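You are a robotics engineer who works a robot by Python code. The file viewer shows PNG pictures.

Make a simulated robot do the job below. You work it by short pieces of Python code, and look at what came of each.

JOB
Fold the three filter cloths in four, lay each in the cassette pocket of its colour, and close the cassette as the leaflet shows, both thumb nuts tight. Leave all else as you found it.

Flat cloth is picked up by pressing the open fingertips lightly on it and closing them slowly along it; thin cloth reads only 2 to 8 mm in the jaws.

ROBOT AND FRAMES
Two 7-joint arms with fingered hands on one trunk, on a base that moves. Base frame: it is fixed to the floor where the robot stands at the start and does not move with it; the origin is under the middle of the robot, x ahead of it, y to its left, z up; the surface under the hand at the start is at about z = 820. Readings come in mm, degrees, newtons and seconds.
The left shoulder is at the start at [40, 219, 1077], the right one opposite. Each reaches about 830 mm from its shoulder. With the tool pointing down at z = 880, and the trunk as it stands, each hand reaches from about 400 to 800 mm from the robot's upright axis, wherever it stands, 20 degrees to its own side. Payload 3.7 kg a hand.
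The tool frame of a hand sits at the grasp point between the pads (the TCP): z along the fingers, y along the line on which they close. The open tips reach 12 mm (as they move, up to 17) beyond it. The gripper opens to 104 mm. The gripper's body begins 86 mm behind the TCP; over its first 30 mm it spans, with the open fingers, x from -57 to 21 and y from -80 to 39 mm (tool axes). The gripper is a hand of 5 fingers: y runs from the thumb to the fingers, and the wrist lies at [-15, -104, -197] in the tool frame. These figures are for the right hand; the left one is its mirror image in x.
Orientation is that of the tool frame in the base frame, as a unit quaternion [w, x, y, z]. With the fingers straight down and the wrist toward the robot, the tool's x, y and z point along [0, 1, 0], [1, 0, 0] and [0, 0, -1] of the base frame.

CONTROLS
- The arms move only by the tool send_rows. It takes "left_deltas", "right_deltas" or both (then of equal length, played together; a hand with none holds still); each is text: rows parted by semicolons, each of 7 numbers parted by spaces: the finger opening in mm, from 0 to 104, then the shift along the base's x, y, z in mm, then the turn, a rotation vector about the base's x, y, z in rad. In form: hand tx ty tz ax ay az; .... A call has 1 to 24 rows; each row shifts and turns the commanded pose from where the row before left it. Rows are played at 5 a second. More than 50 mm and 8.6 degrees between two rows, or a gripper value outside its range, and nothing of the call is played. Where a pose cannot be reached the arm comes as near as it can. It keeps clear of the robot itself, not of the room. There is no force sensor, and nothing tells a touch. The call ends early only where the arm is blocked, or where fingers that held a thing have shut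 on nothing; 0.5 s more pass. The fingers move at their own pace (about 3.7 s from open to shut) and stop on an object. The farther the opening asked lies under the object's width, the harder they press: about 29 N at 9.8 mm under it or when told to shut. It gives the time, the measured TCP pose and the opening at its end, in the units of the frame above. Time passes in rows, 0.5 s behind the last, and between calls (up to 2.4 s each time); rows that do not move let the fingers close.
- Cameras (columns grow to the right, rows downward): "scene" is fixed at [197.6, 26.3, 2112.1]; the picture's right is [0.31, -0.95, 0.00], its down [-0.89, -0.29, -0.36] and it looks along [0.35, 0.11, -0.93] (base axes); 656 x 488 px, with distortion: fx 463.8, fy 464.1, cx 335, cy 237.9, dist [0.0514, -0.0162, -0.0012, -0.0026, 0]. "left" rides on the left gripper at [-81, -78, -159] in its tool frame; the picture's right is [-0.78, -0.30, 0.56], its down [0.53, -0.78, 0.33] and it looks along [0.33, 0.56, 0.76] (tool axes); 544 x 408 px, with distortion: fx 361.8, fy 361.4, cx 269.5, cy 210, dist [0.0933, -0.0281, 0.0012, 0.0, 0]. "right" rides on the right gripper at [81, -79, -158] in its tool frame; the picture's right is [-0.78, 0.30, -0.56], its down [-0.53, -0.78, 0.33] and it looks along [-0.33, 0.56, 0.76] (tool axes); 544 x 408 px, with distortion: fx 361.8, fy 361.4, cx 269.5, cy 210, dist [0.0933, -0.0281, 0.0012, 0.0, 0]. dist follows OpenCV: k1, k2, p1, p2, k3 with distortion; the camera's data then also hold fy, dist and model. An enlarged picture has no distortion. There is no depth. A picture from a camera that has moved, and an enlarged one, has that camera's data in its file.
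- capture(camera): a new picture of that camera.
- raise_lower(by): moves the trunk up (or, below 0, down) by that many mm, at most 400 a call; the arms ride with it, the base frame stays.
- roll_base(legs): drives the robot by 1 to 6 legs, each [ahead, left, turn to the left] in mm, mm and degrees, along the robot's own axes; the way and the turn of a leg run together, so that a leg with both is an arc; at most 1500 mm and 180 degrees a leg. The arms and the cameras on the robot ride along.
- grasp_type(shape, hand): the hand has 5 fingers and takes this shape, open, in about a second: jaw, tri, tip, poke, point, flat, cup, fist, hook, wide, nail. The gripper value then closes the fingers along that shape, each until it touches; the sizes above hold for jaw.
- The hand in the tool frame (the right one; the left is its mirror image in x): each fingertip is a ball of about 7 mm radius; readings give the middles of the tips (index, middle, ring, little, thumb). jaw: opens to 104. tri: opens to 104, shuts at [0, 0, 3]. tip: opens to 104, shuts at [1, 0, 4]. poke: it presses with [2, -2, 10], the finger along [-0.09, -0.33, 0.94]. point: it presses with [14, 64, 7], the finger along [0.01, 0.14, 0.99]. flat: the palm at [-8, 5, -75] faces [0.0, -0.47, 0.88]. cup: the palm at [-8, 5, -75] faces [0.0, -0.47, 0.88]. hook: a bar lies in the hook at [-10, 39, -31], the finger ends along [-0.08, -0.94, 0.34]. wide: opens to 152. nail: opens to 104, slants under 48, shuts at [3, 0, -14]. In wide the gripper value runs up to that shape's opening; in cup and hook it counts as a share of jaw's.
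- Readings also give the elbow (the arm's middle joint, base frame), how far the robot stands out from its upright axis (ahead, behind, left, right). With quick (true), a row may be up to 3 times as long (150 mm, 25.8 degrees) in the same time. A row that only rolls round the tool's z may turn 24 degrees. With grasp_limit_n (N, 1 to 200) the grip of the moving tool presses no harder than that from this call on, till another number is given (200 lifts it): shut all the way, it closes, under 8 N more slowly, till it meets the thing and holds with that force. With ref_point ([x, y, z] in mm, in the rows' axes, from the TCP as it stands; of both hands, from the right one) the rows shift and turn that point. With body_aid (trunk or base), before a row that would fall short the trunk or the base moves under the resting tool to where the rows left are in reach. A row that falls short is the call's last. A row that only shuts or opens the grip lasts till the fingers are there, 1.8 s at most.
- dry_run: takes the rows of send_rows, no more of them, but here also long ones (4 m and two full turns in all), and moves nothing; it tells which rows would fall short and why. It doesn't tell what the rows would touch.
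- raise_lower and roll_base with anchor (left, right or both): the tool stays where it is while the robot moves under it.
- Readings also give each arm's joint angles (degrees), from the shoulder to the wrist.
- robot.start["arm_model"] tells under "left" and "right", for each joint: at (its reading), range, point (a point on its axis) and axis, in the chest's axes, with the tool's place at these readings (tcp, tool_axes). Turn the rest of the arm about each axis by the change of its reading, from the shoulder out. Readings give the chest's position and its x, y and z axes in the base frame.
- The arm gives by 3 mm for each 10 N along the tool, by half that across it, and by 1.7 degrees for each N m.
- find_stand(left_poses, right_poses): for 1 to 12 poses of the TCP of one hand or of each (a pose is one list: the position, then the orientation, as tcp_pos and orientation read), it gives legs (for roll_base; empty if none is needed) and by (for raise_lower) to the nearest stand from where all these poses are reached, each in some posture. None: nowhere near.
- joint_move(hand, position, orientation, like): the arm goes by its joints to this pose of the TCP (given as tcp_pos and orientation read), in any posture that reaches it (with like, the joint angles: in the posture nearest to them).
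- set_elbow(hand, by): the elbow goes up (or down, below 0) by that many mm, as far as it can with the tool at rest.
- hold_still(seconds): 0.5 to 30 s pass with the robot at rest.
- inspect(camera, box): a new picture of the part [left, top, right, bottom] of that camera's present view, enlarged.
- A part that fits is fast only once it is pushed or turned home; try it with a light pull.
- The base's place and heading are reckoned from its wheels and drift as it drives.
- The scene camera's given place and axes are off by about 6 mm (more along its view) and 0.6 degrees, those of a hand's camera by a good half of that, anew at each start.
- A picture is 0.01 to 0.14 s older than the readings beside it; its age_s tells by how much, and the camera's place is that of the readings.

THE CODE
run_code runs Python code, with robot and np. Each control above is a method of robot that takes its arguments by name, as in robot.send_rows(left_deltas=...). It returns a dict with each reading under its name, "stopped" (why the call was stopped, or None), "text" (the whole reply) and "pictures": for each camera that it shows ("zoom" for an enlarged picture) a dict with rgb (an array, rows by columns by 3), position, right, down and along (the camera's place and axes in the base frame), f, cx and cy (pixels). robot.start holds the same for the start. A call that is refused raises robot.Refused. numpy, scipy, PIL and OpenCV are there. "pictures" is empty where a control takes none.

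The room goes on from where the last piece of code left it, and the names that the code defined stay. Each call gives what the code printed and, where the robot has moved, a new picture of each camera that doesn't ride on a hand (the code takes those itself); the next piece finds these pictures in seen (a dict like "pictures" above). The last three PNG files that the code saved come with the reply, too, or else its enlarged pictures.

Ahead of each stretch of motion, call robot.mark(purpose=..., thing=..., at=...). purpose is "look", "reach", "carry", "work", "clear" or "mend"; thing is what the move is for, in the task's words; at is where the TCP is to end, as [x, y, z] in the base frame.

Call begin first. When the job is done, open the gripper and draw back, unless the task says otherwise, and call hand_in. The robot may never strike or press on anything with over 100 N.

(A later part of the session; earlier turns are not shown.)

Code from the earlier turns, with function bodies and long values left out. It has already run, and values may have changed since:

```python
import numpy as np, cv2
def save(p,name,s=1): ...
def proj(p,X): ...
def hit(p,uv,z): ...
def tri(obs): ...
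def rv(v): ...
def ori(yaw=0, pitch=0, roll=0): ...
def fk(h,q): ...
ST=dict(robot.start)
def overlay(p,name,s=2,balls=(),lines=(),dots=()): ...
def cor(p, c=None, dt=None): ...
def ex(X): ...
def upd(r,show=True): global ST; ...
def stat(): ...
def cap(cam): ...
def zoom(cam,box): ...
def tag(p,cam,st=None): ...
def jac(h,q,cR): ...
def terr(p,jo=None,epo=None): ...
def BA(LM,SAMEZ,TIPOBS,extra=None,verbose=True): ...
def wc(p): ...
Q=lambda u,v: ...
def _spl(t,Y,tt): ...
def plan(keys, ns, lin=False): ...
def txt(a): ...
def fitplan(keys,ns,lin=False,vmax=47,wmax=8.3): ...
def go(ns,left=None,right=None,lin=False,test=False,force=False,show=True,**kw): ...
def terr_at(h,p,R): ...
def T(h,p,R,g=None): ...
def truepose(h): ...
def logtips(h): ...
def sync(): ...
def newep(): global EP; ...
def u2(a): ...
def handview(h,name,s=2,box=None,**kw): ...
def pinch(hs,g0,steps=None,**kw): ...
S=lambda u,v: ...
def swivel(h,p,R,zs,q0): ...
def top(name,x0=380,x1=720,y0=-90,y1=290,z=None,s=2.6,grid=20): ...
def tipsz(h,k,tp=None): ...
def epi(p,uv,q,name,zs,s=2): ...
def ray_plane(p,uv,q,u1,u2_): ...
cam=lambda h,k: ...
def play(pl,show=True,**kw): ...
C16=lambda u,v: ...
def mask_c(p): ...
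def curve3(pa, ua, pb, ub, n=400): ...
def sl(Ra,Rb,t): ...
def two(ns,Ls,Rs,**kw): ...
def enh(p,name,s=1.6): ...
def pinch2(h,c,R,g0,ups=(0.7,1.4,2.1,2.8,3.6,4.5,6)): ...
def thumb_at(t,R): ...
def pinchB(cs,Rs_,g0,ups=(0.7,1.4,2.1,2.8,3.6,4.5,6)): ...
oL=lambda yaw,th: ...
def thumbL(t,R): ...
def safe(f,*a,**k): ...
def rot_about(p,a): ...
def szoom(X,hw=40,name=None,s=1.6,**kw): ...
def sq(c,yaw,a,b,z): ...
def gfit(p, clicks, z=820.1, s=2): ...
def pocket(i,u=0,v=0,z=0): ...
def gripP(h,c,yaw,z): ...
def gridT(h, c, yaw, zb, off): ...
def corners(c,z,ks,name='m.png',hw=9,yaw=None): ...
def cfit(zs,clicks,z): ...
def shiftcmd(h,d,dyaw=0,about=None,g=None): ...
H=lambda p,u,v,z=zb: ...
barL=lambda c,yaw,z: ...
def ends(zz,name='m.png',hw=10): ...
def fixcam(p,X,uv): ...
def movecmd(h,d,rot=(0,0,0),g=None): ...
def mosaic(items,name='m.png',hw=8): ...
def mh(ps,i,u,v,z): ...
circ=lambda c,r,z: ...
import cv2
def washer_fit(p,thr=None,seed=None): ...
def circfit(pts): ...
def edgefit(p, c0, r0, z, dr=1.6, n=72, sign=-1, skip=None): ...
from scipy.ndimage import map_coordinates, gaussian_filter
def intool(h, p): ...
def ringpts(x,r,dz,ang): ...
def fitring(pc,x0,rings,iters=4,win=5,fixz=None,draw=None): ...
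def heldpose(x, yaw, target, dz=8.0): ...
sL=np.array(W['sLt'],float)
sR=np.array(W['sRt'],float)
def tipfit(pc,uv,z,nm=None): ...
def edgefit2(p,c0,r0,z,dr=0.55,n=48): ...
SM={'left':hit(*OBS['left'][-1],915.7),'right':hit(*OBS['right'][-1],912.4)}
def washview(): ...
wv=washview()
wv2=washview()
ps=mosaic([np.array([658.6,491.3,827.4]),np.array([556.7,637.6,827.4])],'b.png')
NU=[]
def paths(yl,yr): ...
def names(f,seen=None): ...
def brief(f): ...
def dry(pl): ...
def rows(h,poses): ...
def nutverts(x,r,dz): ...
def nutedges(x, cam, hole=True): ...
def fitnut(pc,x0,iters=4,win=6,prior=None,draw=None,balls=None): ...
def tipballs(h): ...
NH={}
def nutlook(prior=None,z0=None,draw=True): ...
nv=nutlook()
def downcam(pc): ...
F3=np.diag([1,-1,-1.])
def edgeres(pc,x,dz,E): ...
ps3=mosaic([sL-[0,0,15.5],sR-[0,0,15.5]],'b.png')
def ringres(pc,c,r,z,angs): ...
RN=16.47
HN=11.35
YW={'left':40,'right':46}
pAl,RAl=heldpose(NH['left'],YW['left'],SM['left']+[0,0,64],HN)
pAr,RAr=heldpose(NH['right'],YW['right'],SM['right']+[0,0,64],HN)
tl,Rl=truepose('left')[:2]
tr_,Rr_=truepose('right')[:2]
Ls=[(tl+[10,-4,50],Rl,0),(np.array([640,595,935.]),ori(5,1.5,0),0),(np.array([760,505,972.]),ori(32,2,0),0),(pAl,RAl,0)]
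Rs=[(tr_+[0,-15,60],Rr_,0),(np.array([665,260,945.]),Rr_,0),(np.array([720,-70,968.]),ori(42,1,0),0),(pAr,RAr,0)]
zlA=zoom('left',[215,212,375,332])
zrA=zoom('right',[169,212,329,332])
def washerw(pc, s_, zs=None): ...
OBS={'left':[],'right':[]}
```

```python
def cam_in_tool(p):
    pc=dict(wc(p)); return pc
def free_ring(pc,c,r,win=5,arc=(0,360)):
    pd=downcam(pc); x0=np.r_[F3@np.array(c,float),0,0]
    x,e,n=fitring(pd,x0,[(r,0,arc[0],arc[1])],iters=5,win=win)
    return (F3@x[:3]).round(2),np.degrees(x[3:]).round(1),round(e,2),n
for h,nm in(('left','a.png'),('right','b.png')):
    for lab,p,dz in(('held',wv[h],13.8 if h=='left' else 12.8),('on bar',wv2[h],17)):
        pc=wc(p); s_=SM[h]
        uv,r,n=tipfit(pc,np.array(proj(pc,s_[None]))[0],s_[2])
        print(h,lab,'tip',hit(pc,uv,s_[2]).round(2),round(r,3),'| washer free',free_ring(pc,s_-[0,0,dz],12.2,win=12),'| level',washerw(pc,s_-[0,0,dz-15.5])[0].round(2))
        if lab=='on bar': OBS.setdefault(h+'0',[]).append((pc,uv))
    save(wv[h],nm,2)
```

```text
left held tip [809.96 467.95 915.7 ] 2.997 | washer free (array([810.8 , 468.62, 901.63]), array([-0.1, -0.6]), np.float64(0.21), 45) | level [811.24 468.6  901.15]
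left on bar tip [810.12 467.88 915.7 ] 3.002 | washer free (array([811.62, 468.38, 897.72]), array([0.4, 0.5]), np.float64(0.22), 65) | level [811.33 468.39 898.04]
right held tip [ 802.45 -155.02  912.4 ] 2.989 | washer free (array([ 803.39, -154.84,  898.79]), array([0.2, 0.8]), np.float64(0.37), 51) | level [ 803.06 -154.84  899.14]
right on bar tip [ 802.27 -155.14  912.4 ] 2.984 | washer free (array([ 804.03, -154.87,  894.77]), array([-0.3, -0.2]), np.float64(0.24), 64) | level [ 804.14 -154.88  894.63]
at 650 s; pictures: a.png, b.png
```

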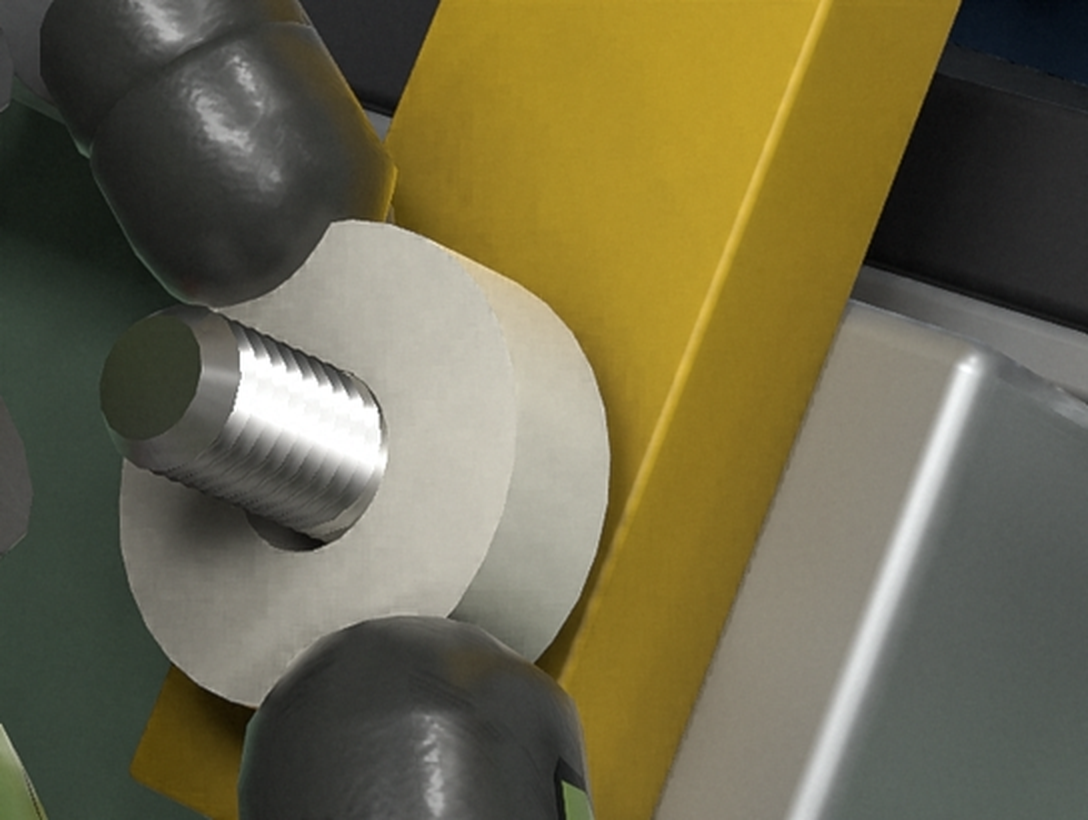

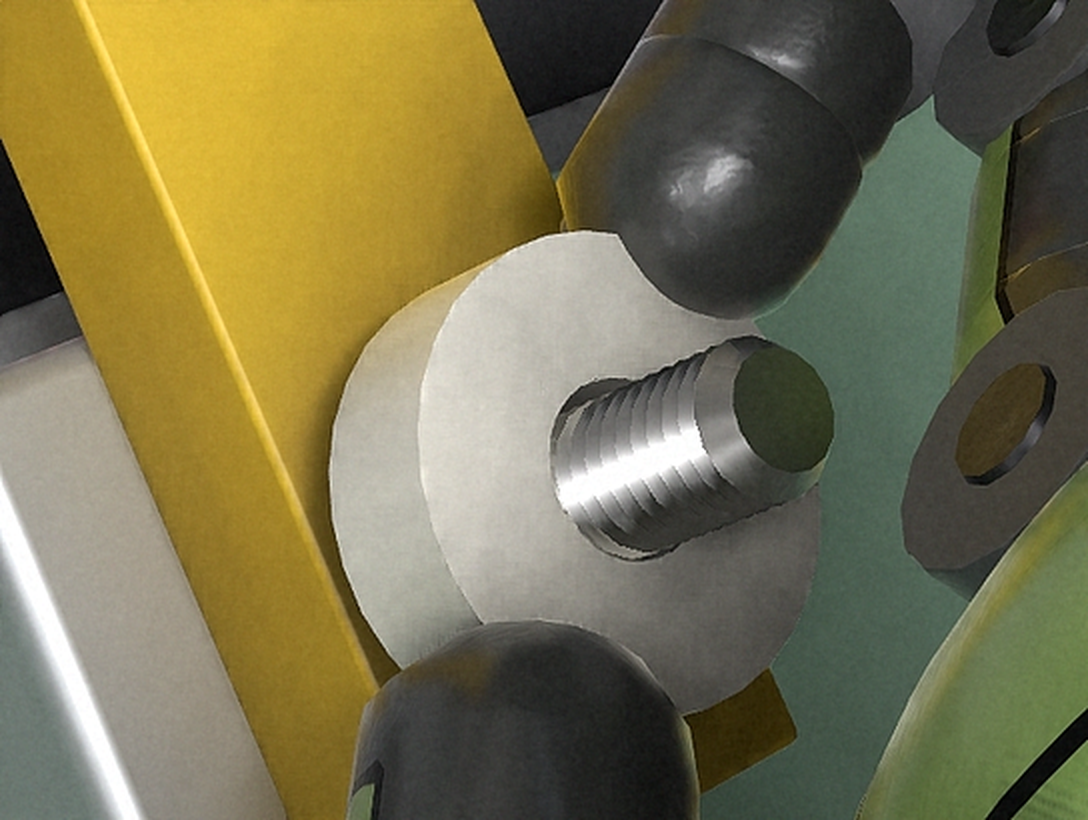

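```python
SM={'left':np.array([810.24,471.1,915.35]),'right':np.array([803.75,-155.0,909.3])}
pBl,RBl=heldpose(NH['left'],YW['left'],SM['left']+[0,0,31],HN); pBr,RBr=heldpose(NH['right'],YW['right'],SM['right']+[0,0,31],HN)
two([4],[(pBl,RBl,0)],[(pBr,RBr,0)])
zlB=zoom('left',[222,212,358,314]); zrB=zoom('right',[186,212,322,314])
for h,p,nm in(('left',zlB,'a.png'),('right',zrB,'b.png')):
    pc=wc(p); s_=SM[h]
    Xw,tw,e,n=free_ring(pc,s_-[0,0,16.1],12.2,win=8); Xl,n1=washerw(pc,s_-[0,0,0.6])
    u,r,n2=tipfit(pc,np.array(proj(pc,s_[None]))[0],s_[2]); OBS[h].append((pc,u))
    print(h,'washer',Xw,tw,e,n,Xl.round(2),n1,'tip',hit(pc,u,s_[2]).round(2),round(r,2),'by washer',hit(pc,u,Xl[2]+16.1).round(2),'tri',tri(OBS[h]))
    overlay(pc,nm,s=2,lines=[circ(Xl[:2],12.2,Xl[2]),circ(hit(pc,u,s_[2])[:2],3,s_[2])])
    x,e,n=fitnut(intool(h,p),NH[h],iters=5,win=6,balls=tipballs(h)); NH[h]=x
    tp,tR=truepose(h)[:2]; Rr=rv(np.array([x[3],x[4],0.])); b=tp+tR@(x[:3]+Rr@[0,0,HN])
    print('  nut',x[:3].round(2),np.degrees(x[3:]).round(1),round(e,2),n,'bottom',b.round(2),'axis',np.degrees((tR@Rr[:,2])[:2]).round(1))
```

```text
left [810.5 471.9 941.8] err [-0.3 -0.4 -0.9] [-0.2  0.1 -0.1] w 23.6 q [88, 24, -80, 80, 48, -97, 88]
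right [ 802.5 -163.1  931.9] err [-0.9 -0.3 -0.3] [-0.1 -0.1 -0.1] w 24.5 q [83, 57, -68, 44, 108, -78, -58]
t 651.5 chest [202.7, 286.4, 1105.6] base [198.9, 283.1, 3.0]
left washer [810.27 471.49 899.18] [0.2 0.1] 0.2 71 [810.24 471.33 899.48] 65 tip [810.42 470.88 915.35] 3.02 by washer [810.4  470.74 915.58] tri (array([810.6, 473.2, 911.6]), array([0.1, 0.1]))
  nut [ -0.53   1.94 -15.55] [ 1.2  1.5 16.7] 0.04 84 bottom [809.9  470.56 945.38] axis [-0.  -0.2]
right washer [ 803.91 -154.52  893.63] [-0.3 -0.2] 0.21 69 [ 804.06 -154.51  893.35] 65 tip [ 803.73 -154.85  909.3 ] 3.0 by washer [ 803.64 -154.86  909.45] tri (array([ 802.2, -155. ,  911.7]), array([0.1, 0.1]))
  nut [  2.28   2.11 -16.46] [ 1.9 -0.7 14.5] 0.23 90 bottom [ 802.88 -155.45  940.2 ] axis [ 0.1 -0.2]
at 652 s; pictures: scene, a.png, b.png
```

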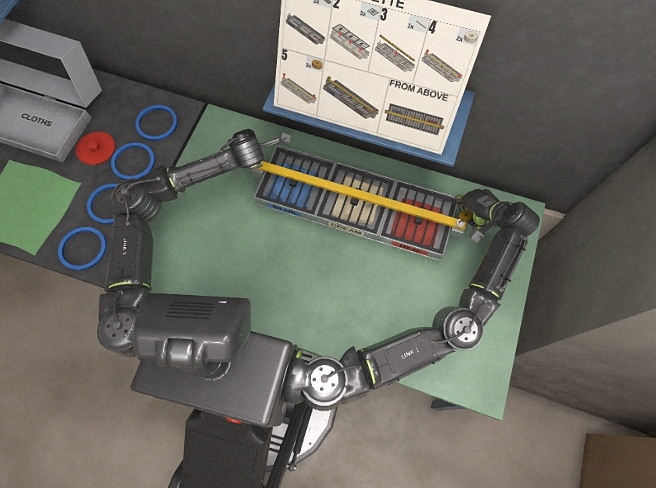

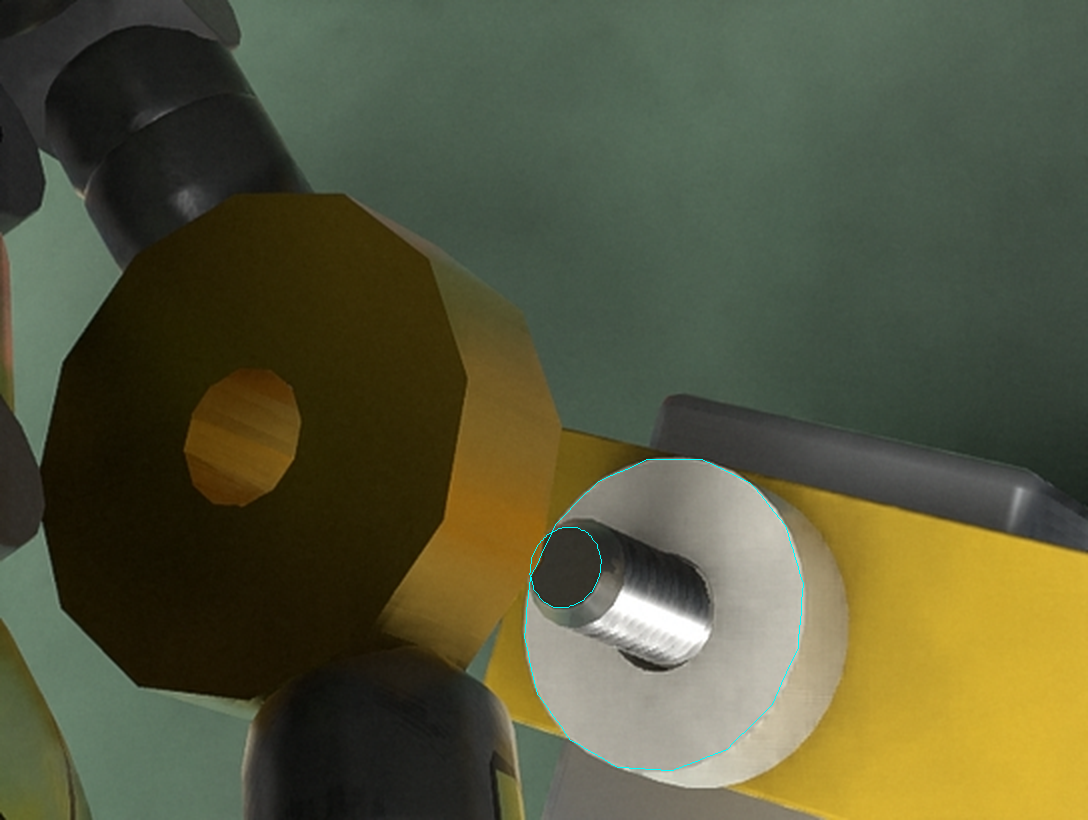

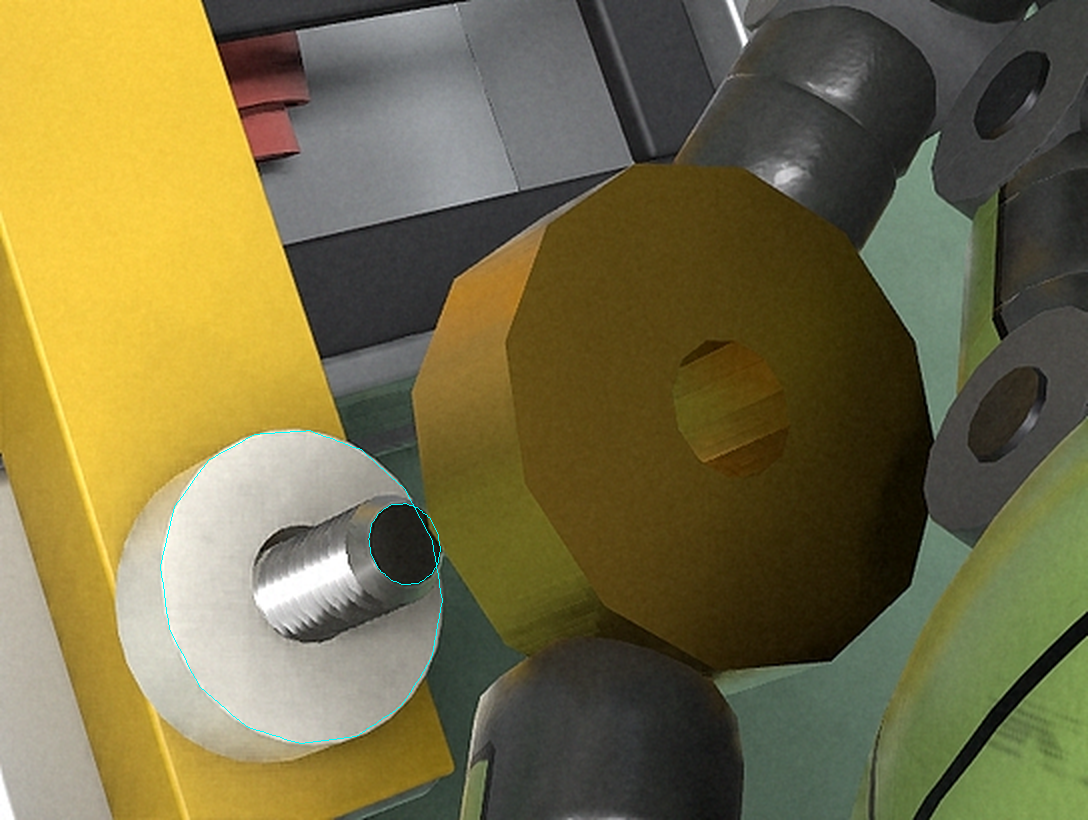

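```python
SM={'left':np.array([810.4,470.8,915.5]),'right':np.array([803.6,-154.85,909.5])}
def nutbottom(h):
    x=NH[h]; tp,tR=truepose(h)[:2]; Rr=rv(np.array([x[3],x[4],0.])); return tp+tR@(x[:3]+Rr@[0,0,HN])
d={h:(SM[h]-nutbottom(h))/1.015 for h in('left','right')}
go([1,3],left=[movecmd('left',d['left']*[1,1,0.4]),movecmd('left',d['left']+[0,0,2])],right=[movecmd('right',d['right']*[1,1,0.4]),movecmd('right',d['right']+[0,0,2])],lin=True)
d={h:(SM[h]-nutbottom(h)) for h in('left','right')}; print(d)
go([3],left=[movecmd('left',d['left']+[0,0,-3])],right=[movecmd('right',d['right']+[0,0,-3])],lin=True)
NB={'left':[205,212,341,314],'right':[203,212,339,314]}
nv=nutlook(); print({h:(SM[h]-nutbottom(h)).round(2) for h in NB}); logtips('left'); logtips('right')
```

```text
left [811.3 472.2 914.1] err [-0.  -0.3 -1.1] [-0.2  0.1 -0.1] w 23.6 q [85, 24, -81, 80, 46, -95, 89]
right [ 803.7 -161.9  903.9] err [-0.4  0.4 -0.1] [-0.1 -0.1 -0.1] w 24.5 q [79, 56, -67, 44, 108, -75, -60]
t 652.8 chest [202.8, 286.4, 1105.6] base [198.9, 283.1, 3.0]
{'left': array([-0.26828797, -0.0227945 , -2.19448298]), 'right': array([-0.60524746, -0.66343082, -2.63023921])}
left [810.9 473.  908.8] err [-0.1  0.5 -1.3] [-0.2  0.1  0. ] w 23.6 q [84, 24, -81, 80, 45, -94, 90]
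right [ 803.3 -162.5  897.5] err [-0.2  0.4 -0.8] [-0.2 -0.1  0. ] w 24.5 q [79, 56, -67, 44, 109, -75, -60]
t 653.6 chest [202.9, 286.6, 1105.5] base [198.9, 283.1, 3.0]
left [ -0.81   1.96 -15.58] [ 1.1  2.  17. ] 0.24 87 world [810.45 471.47 923.79]
right [  2.08   1.86 -16.34] [ 0.7 -1.5 13.1] 0.18 88 world [ 803.79 -155.03  916.93]
{'left': array([-0.01, -0.71,  3.06]), 'right': array([-0.5 ,  0.18,  3.92])}
left nail 23.6 [[-1.8, 19.0, -13.4], [8.1, -1.9, -59.2], [25.6, -4.0, -65.6], [36.4, -6.0, -70.9], [-2.1, -20.8, -15.5]]
right nail 24.5 [[1.8, 19.3, -13.5], [-8.6, -2.2, -59.5], [-25.1, -3.9, -64.7], [-36.6, -6.3, -71.0], [-0.2, -22.3, -15.4]]
at 654 s; pictures: scene, a.png, b.png
```

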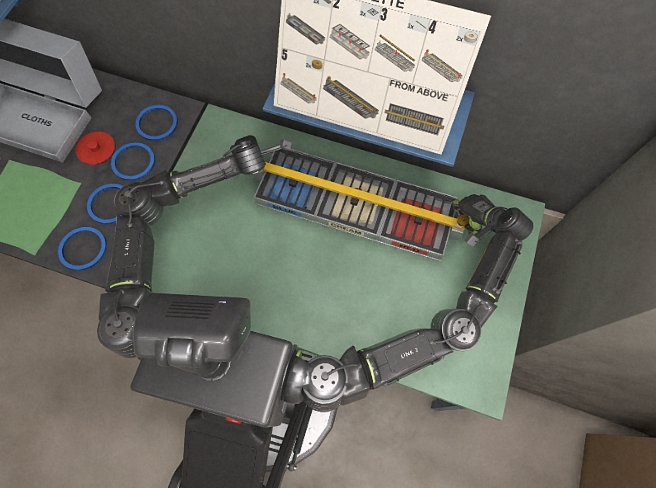

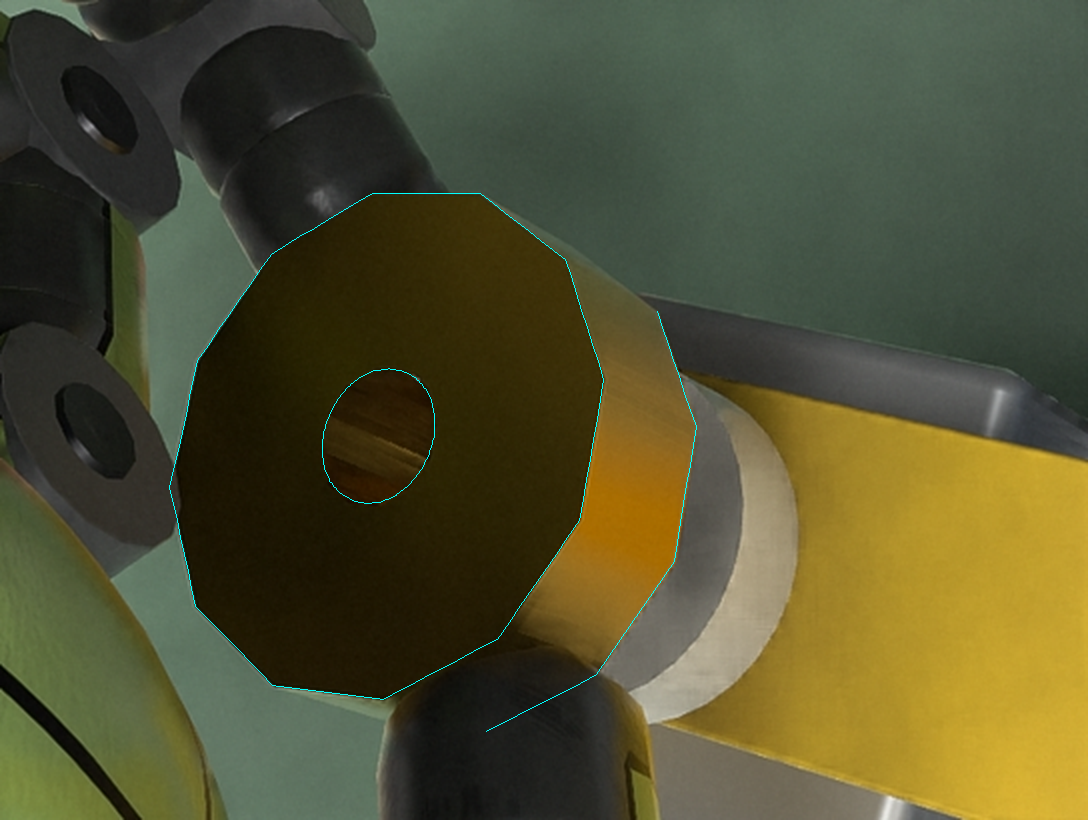

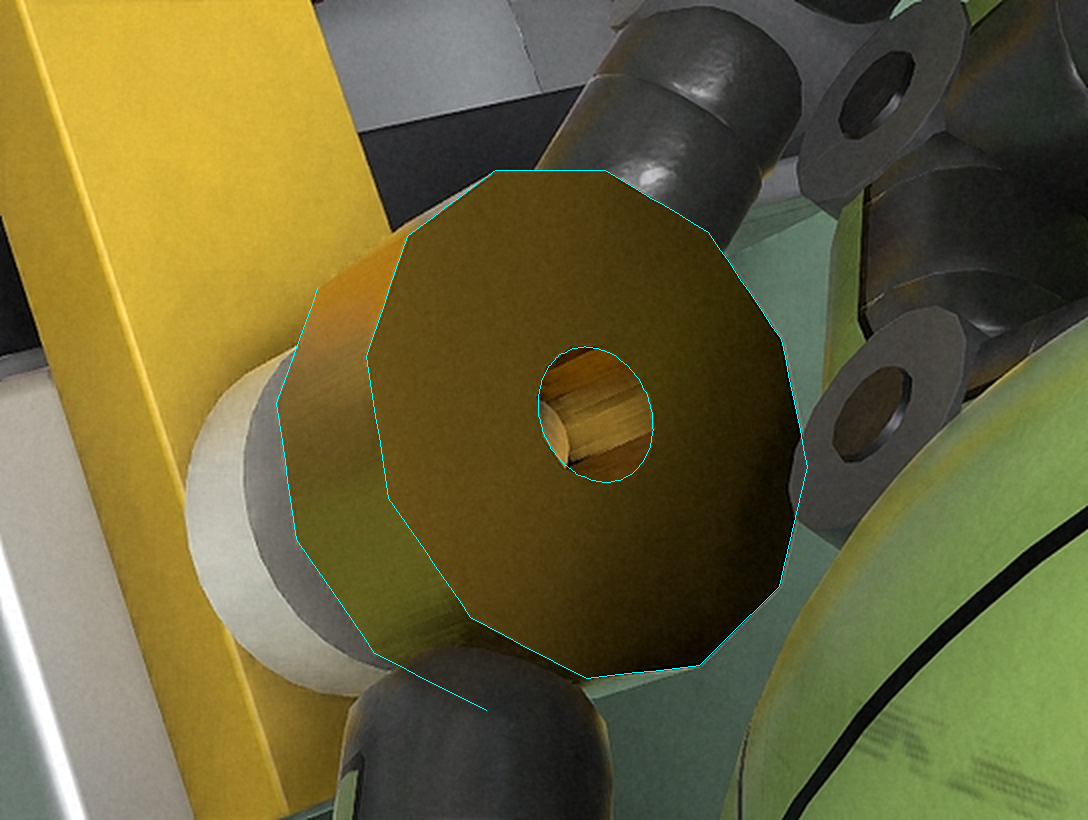

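```python
go([3],left=[movecmd('left',(0,-0.4,-3))],right=[movecmd('right',(-0.2,0.2,-2.5))],lin=True)
nv=nutlook(); print({h:(SM[h]-nutbottom(h)).round(2) for h in NB}); logtips('left'); logtips('right')
```

```text
left [810.9 472.9 906.5] err [-0.1  0.8 -0.6] [-0.2  0.1 -0.1] w 23.6 q [84, 24, -81, 80, 45, -94, 90]
right [ 803.2 -162.5  895.3] err [-0.1  0.2 -0.5] [-0.2 -0.1  0. ] w 24.8 q [80, 57, -71, 44, 112, -73, -61]
t 654.6 chest [203.0, 286.7, 1105.7] base [198.9, 283.1, 3.0]
left [ -0.81   2.06 -15.53] [ 1.   3.1 17. ] 0.07 86 world [810.54 471.42 921.44]
right [  2.12   2.04 -16.28] [ 1.4 -0.9 14.2] 0.03 81 world [ 803.82 -154.8   914.68]
{'left': array([ 0.03, -0.84,  5.41]), 'right': array([-0.35, -0.05,  6.17])}
left nail 23.6 [[-1.8, 19.0, -13.4], [8.1, -1.9, -59.2], [25.6, -4.0, -65.6], [36.4, -6.0, -70.9], [-2.1, -20.8, -15.5]]
right nail 24.8 [[1.8, 19.3, -13.5], [-8.6, -2.2, -59.5], [-25.1, -3.9, -64.7], [-36.6, -6.3, -71.0], [0.8, -20.4, -15.5]]
at 655 s; pictures: scene, a.png, b.png
```

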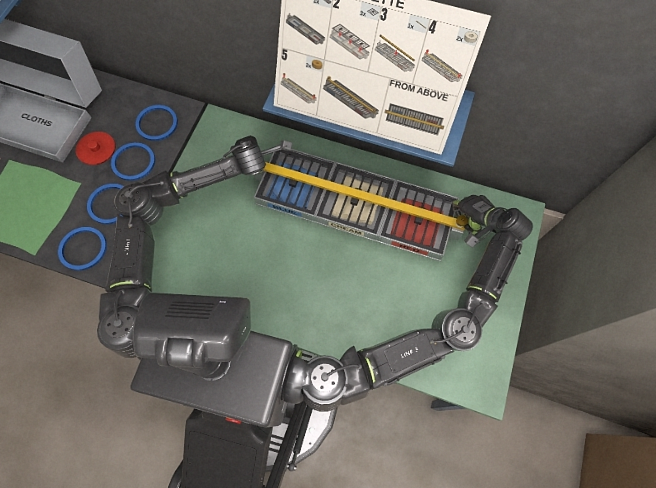

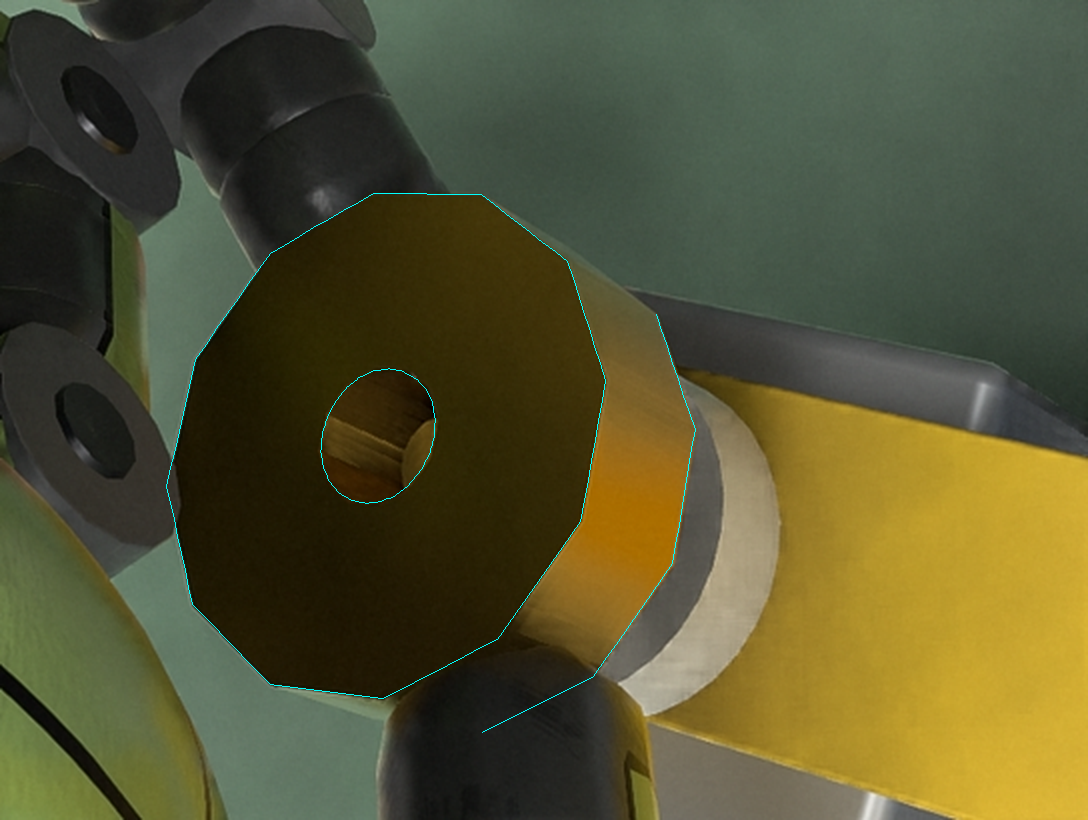

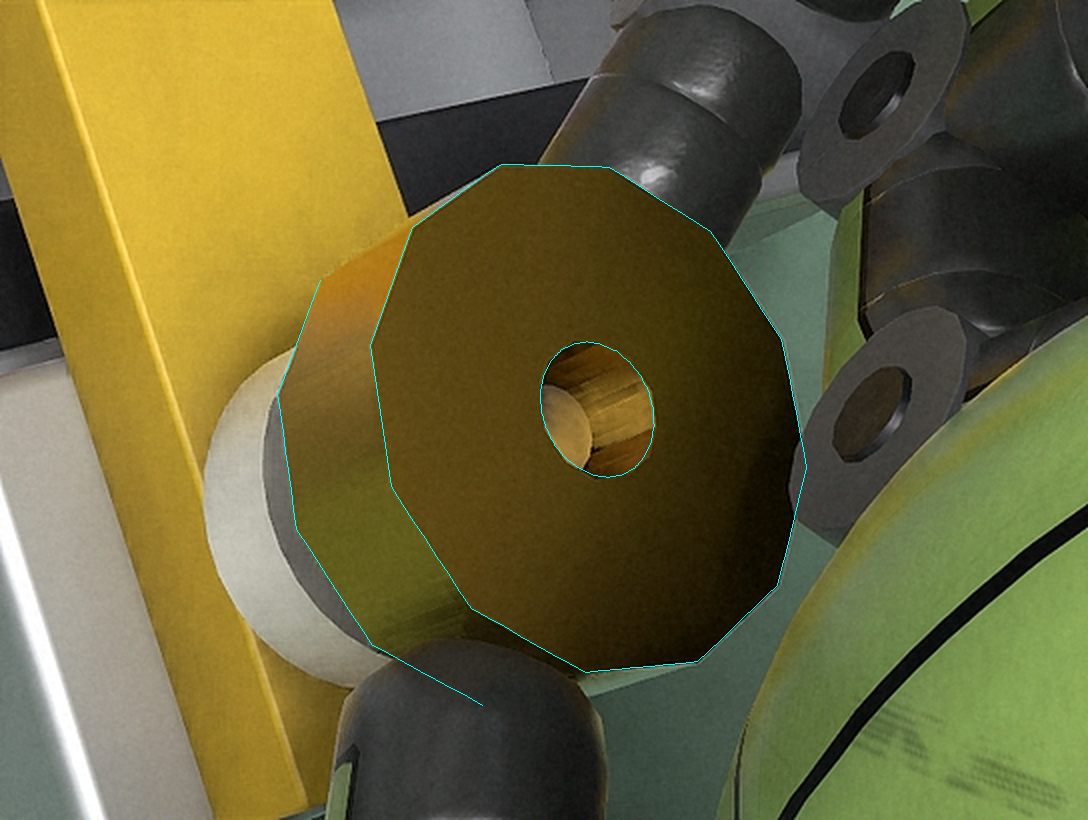

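```python
go([3],left=[movecmd('left',(0,-0.3,-4))],right=[movecmd('right',(-0.1,0,-3.5))],lin=True)
nv=nutlook(); print({h:(SM[h]-nutbottom(h)).round(2) for h in NB}); logtips('left'); logtips('right')
```

```text
left [811.3 473.3 902.6] err [ 0.3  1.5 -0.5] [-0.2  0.1  0. ] w 23.6 q [84, 24, -81, 80, 45, -94, 90]
right [ 803.3 -162.5  892.8] err [0.1 0.2 0.5] [-0.1 -0.2 -0.1] w 25.1 q [80, 57, -71, 44, 112, -73, -61]
t 655.4 chest [203.4, 286.9, 1105.6] base [198.9, 283.1, 3.0]
left [ -0.45   1.94 -15.68] [ 0.5  2.1 17.3] 0.04 89 world [810.6  472.03 917.68]
right [  1.82   2.75 -16.75] [ 2.1 -0.3 13.8] 0.16 83 world [ 804.6  -154.53  912.68]
{'left': array([-0.23, -1.36,  9.17]), 'right': array([-0.97, -0.31,  8.17])}
left nail 23.6 [[-1.8, 19.0, -13.4], [8.1, -1.9, -59.2], [25.6, -4.0, -65.6], [36.4, -6.0, -70.9], [-2.5, -21.4, -13.2]]
right nail 25.1 [[2.5, 19.8, -13.3], [-8.6, -2.2, -59.5], [-25.1, -3.9, -64.7], [-36.6, -6.3, -71.0], [0.8, -20.4, -15.5]]
at 655 s; pictures: scene, a.png, b.png
```

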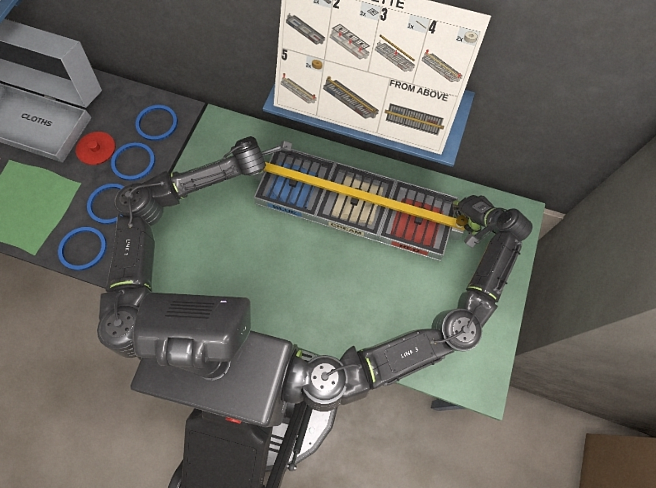

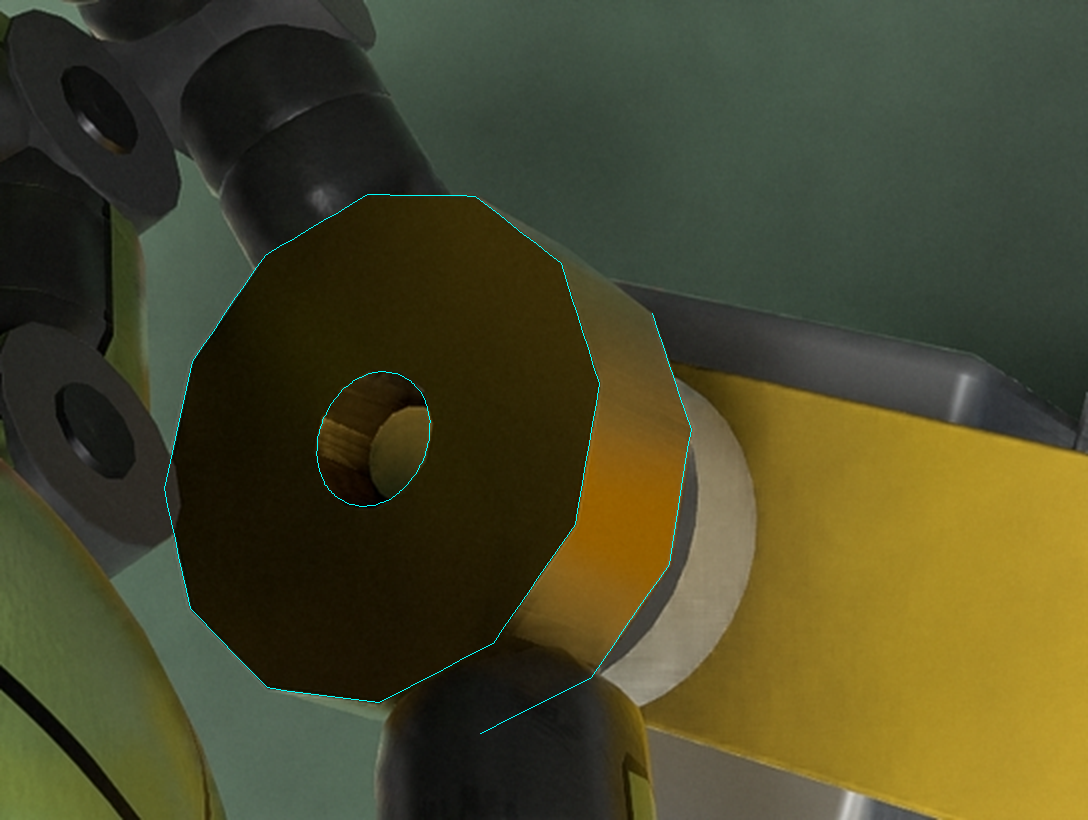

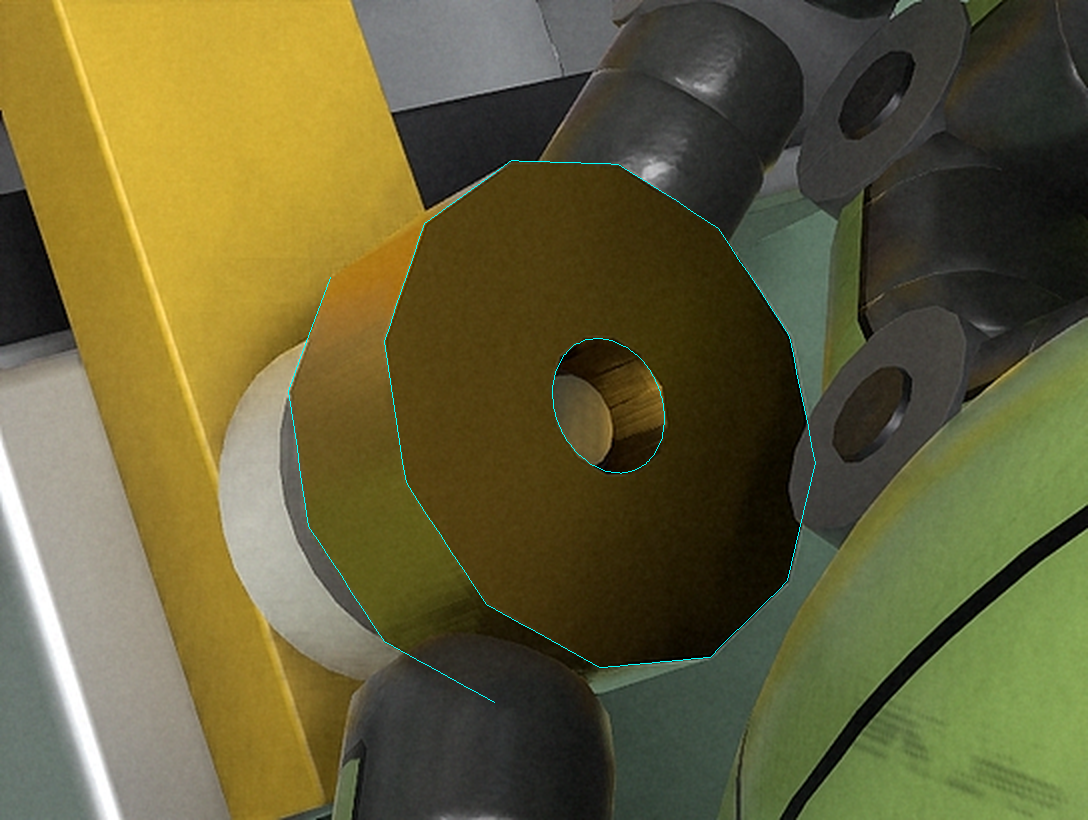

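```python
CAMT={h:np.array(intool(h,nv[h])['position']) for h in NB}
for h in NB: NH[h][:3]=CAMT[h]+(NH[h][:3]-CAMT[h])*16.23/16.47
RN=16.23; HN=11.18
CT={h:NH[h][:3].copy() for h in NB}                     # nut top centre in the tool frame while gripped
RT={h:rv(np.array([NH[h][3],NH[h][4],0.])) for h in NB}  # tilt of the nut in the tool
RT={'left':rv(np.radians([1.0,2.0,0])),'right':rv(np.radians([1.7,-0.6,0]))}
def nuttop(h):
    tp,tR=truepose(h)[:2]; return tp+tR@NH[h][:3]
print({h:(CT[h].round(2),nuttop(h).round(2)) for h in NB})
n0={h:nuttop(h) for h in NB}
AX={'left':{40:n0['left'][:2]+[0,0.2],-45:np.array([809.9,467.9]),-90:np.array([809.7,466.8])},'right':{46:n0['right'][:2].copy(),-70:n0['right'][:2].copy()}}
def axat(h,y):
    ks=sorted(AX[h]); return np.array([np.interp(y,ks,[AX[h][k][i] for k in ks]) for i in(0,1)])
def npose(h,y,ztop,g):
    R=ori(y,0,0)@RT[h].T; p=np.r_[axat(h,y),ztop]-R@CT[h]; return T(h,p,R,g)
def arc(h,y0,y1,z0,z1,g,n):
    return [npose(h,y0+(y1-y0)*t,z0+(z1-z0)*t,g) for t in np.arange(1,n+1)/n]
ZN={'left':n0['left'][2]-0.6,'right':n0['right'][2]-1.0}
pl={'left':arc('left',40,-15,ZN['left'],ZN['left']-0.3,0,7),'right':arc('right',46,-9,ZN['right'],ZN['right']-0.3,0,7)}
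print(rows('left',pl['left']).round(2)[:2],rows('right',pl['right']).round(2)[:2]); print(dry(pl))
```

```text
{'left': (array([ -1.65,   0.75, -17.76]), array([810.38, 470.36, 919.77])), 'right': (array([  2.95,   1.56, -18.85]), array([ 802.92, -154.66,  914.74]))}
[[ 0.    0.43  1.34 -0.99 -0.01 -0.   -0.14]
 [ 0.    0.06 -0.05 -0.06  0.    0.   -0.14]] [[ 0.   -0.11  0.36 -0.67 -0.    0.   -0.14]
 [ 0.   -0.33 -0.13 -0.12 -0.   -0.   -0.14]]
every row is in reach
at 655 s; pictures: scene
```

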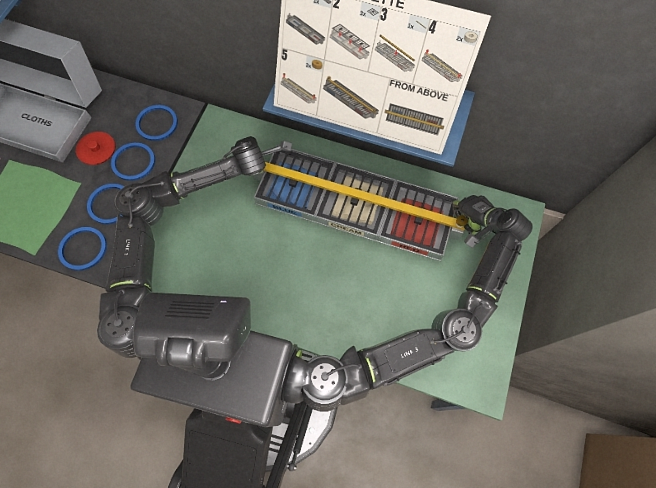

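```python
robot.mark(purpose='work',thing='thumb nuts',at=[810,470,902])
play(pl,grasp_limit_n=12)
def rep():
    for h in NB:
        tp,tR=truepose(h)[:2]; yaw=np.degrees(np.arctan2(tR[1,1],tR[0,1]))
        print(h,'yaw %.1f'%yaw,'nut',nuttop(h).round(2),'ax',axat(h,yaw).round(1),'nut phase(world) %.1f'%((yaw-np.degrees(NH[h][5])+15)%30),'elbow',ST[h+'_elbow'])
nv=nutlook(); rep(); logtips('left'); logtips('right')
```

```text
left [813.9 473.3 900.9] err [ 2.   0.8 -0.7] [-0.1 -0.1 -0.1] w 23.9 q [81, 38, -78, 83, 65, -61, 31]
right [ 801.2 -164.4  892.3] err [ 0.3 -2.   0.9] [-0.   0.   0.1] w 25.1 q [80, 69, -79, 80, 69, -56, 28]
t 657.4 chest [203.9, 286.7, 1105.7] base [198.9, 283.0, 3.0]
left [ -2.09   0.76 -18.08] [ 0.9  2.8 18.2] 0.08 81 world [811.87 469.31 918.48]
right [  3.13   0.98 -19.79] [ 1.7 -0.7 11.1] 0.22 86 world [ 802.86 -156.14  915.38]
left yaw -15.1 nut [811.87 469.31 918.48] ax [810.1 468.8] nut phase(world) 11.7 elbow [478.1, 701.1, 1070.1]
right yaw -8.9 nut [ 802.86 -156.14  915.38] ax [ 802.9 -154.7] nut phase(world) 25.1 elbow [398.0, -210.2, 1087.1]
left nail 23.9 [[-1.8, 19.0, -13.4], [8.1, -1.9, -59.2], [25.6, -4.0, -65.6], [36.4, -6.0, -70.9], [-1.3, -19.7, -15.0]]
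right nail 25.1 [[1.8, 19.1, -14.7], [-8.6, -2.2, -59.5], [-25.1, -3.9, -64.7], [-36.6, -6.3, -71.0], [-0.3, -20.8, -13.9]]
at 657 s; pictures: scene, a.png, b.png
```

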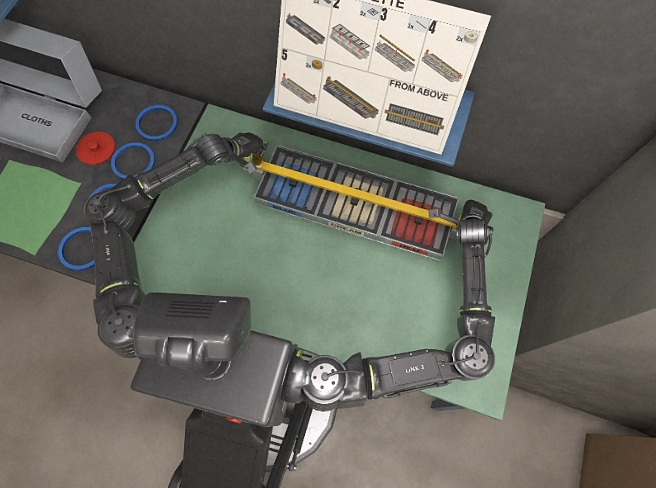

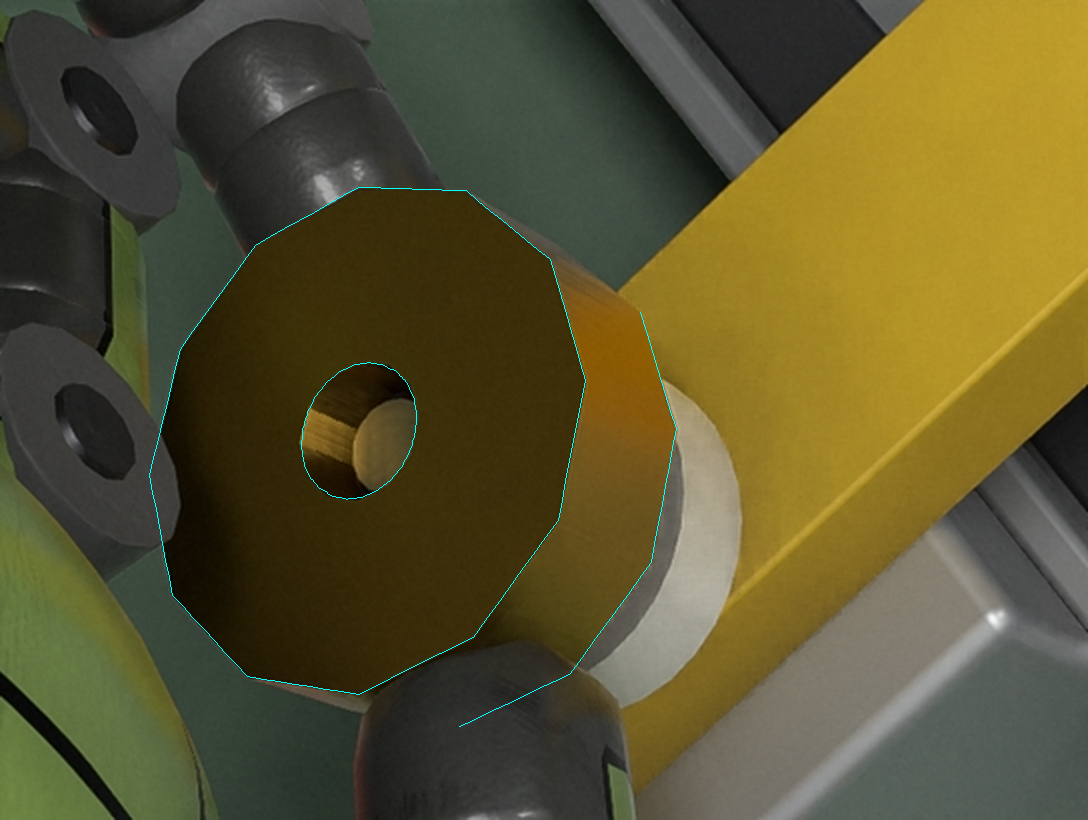

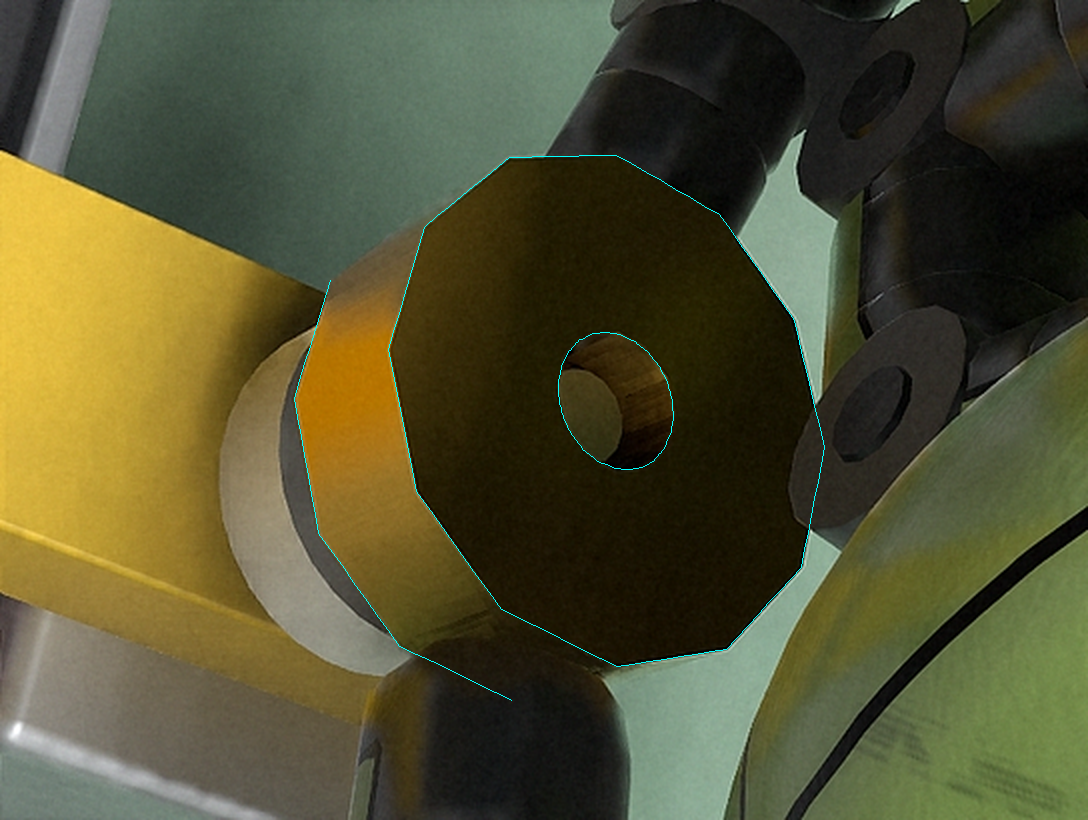

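```python
refX=[np.array([712.,400,860]),np.array([706.,-100,860])]
S_prev=seen['scene']
def shift_between(pa,pb,mask=None):
    a=cv2.cvtColor(pa['rgb'],cv2.COLOR_RGB2GRAY).astype(np.float32); b=cv2.cvtColor(pb['rgb'],cv2.COLOR_RGB2GRAY).astype(np.float32)
    return a,b
ps4=mosaic([sL-[0,0,15.5],sR-[0,0,15.5]],'a.png')
from PIL import Image as _I
im=np.vstack([np.hstack([ps3[0]['rgb'],ps3[1]['rgb']]),np.hstack([ps4[0]['rgb'],ps4[1]['rgb']])]); _I.fromarray(im).save('a.png')
```

```text
at 657 s; pictures: a.png
```

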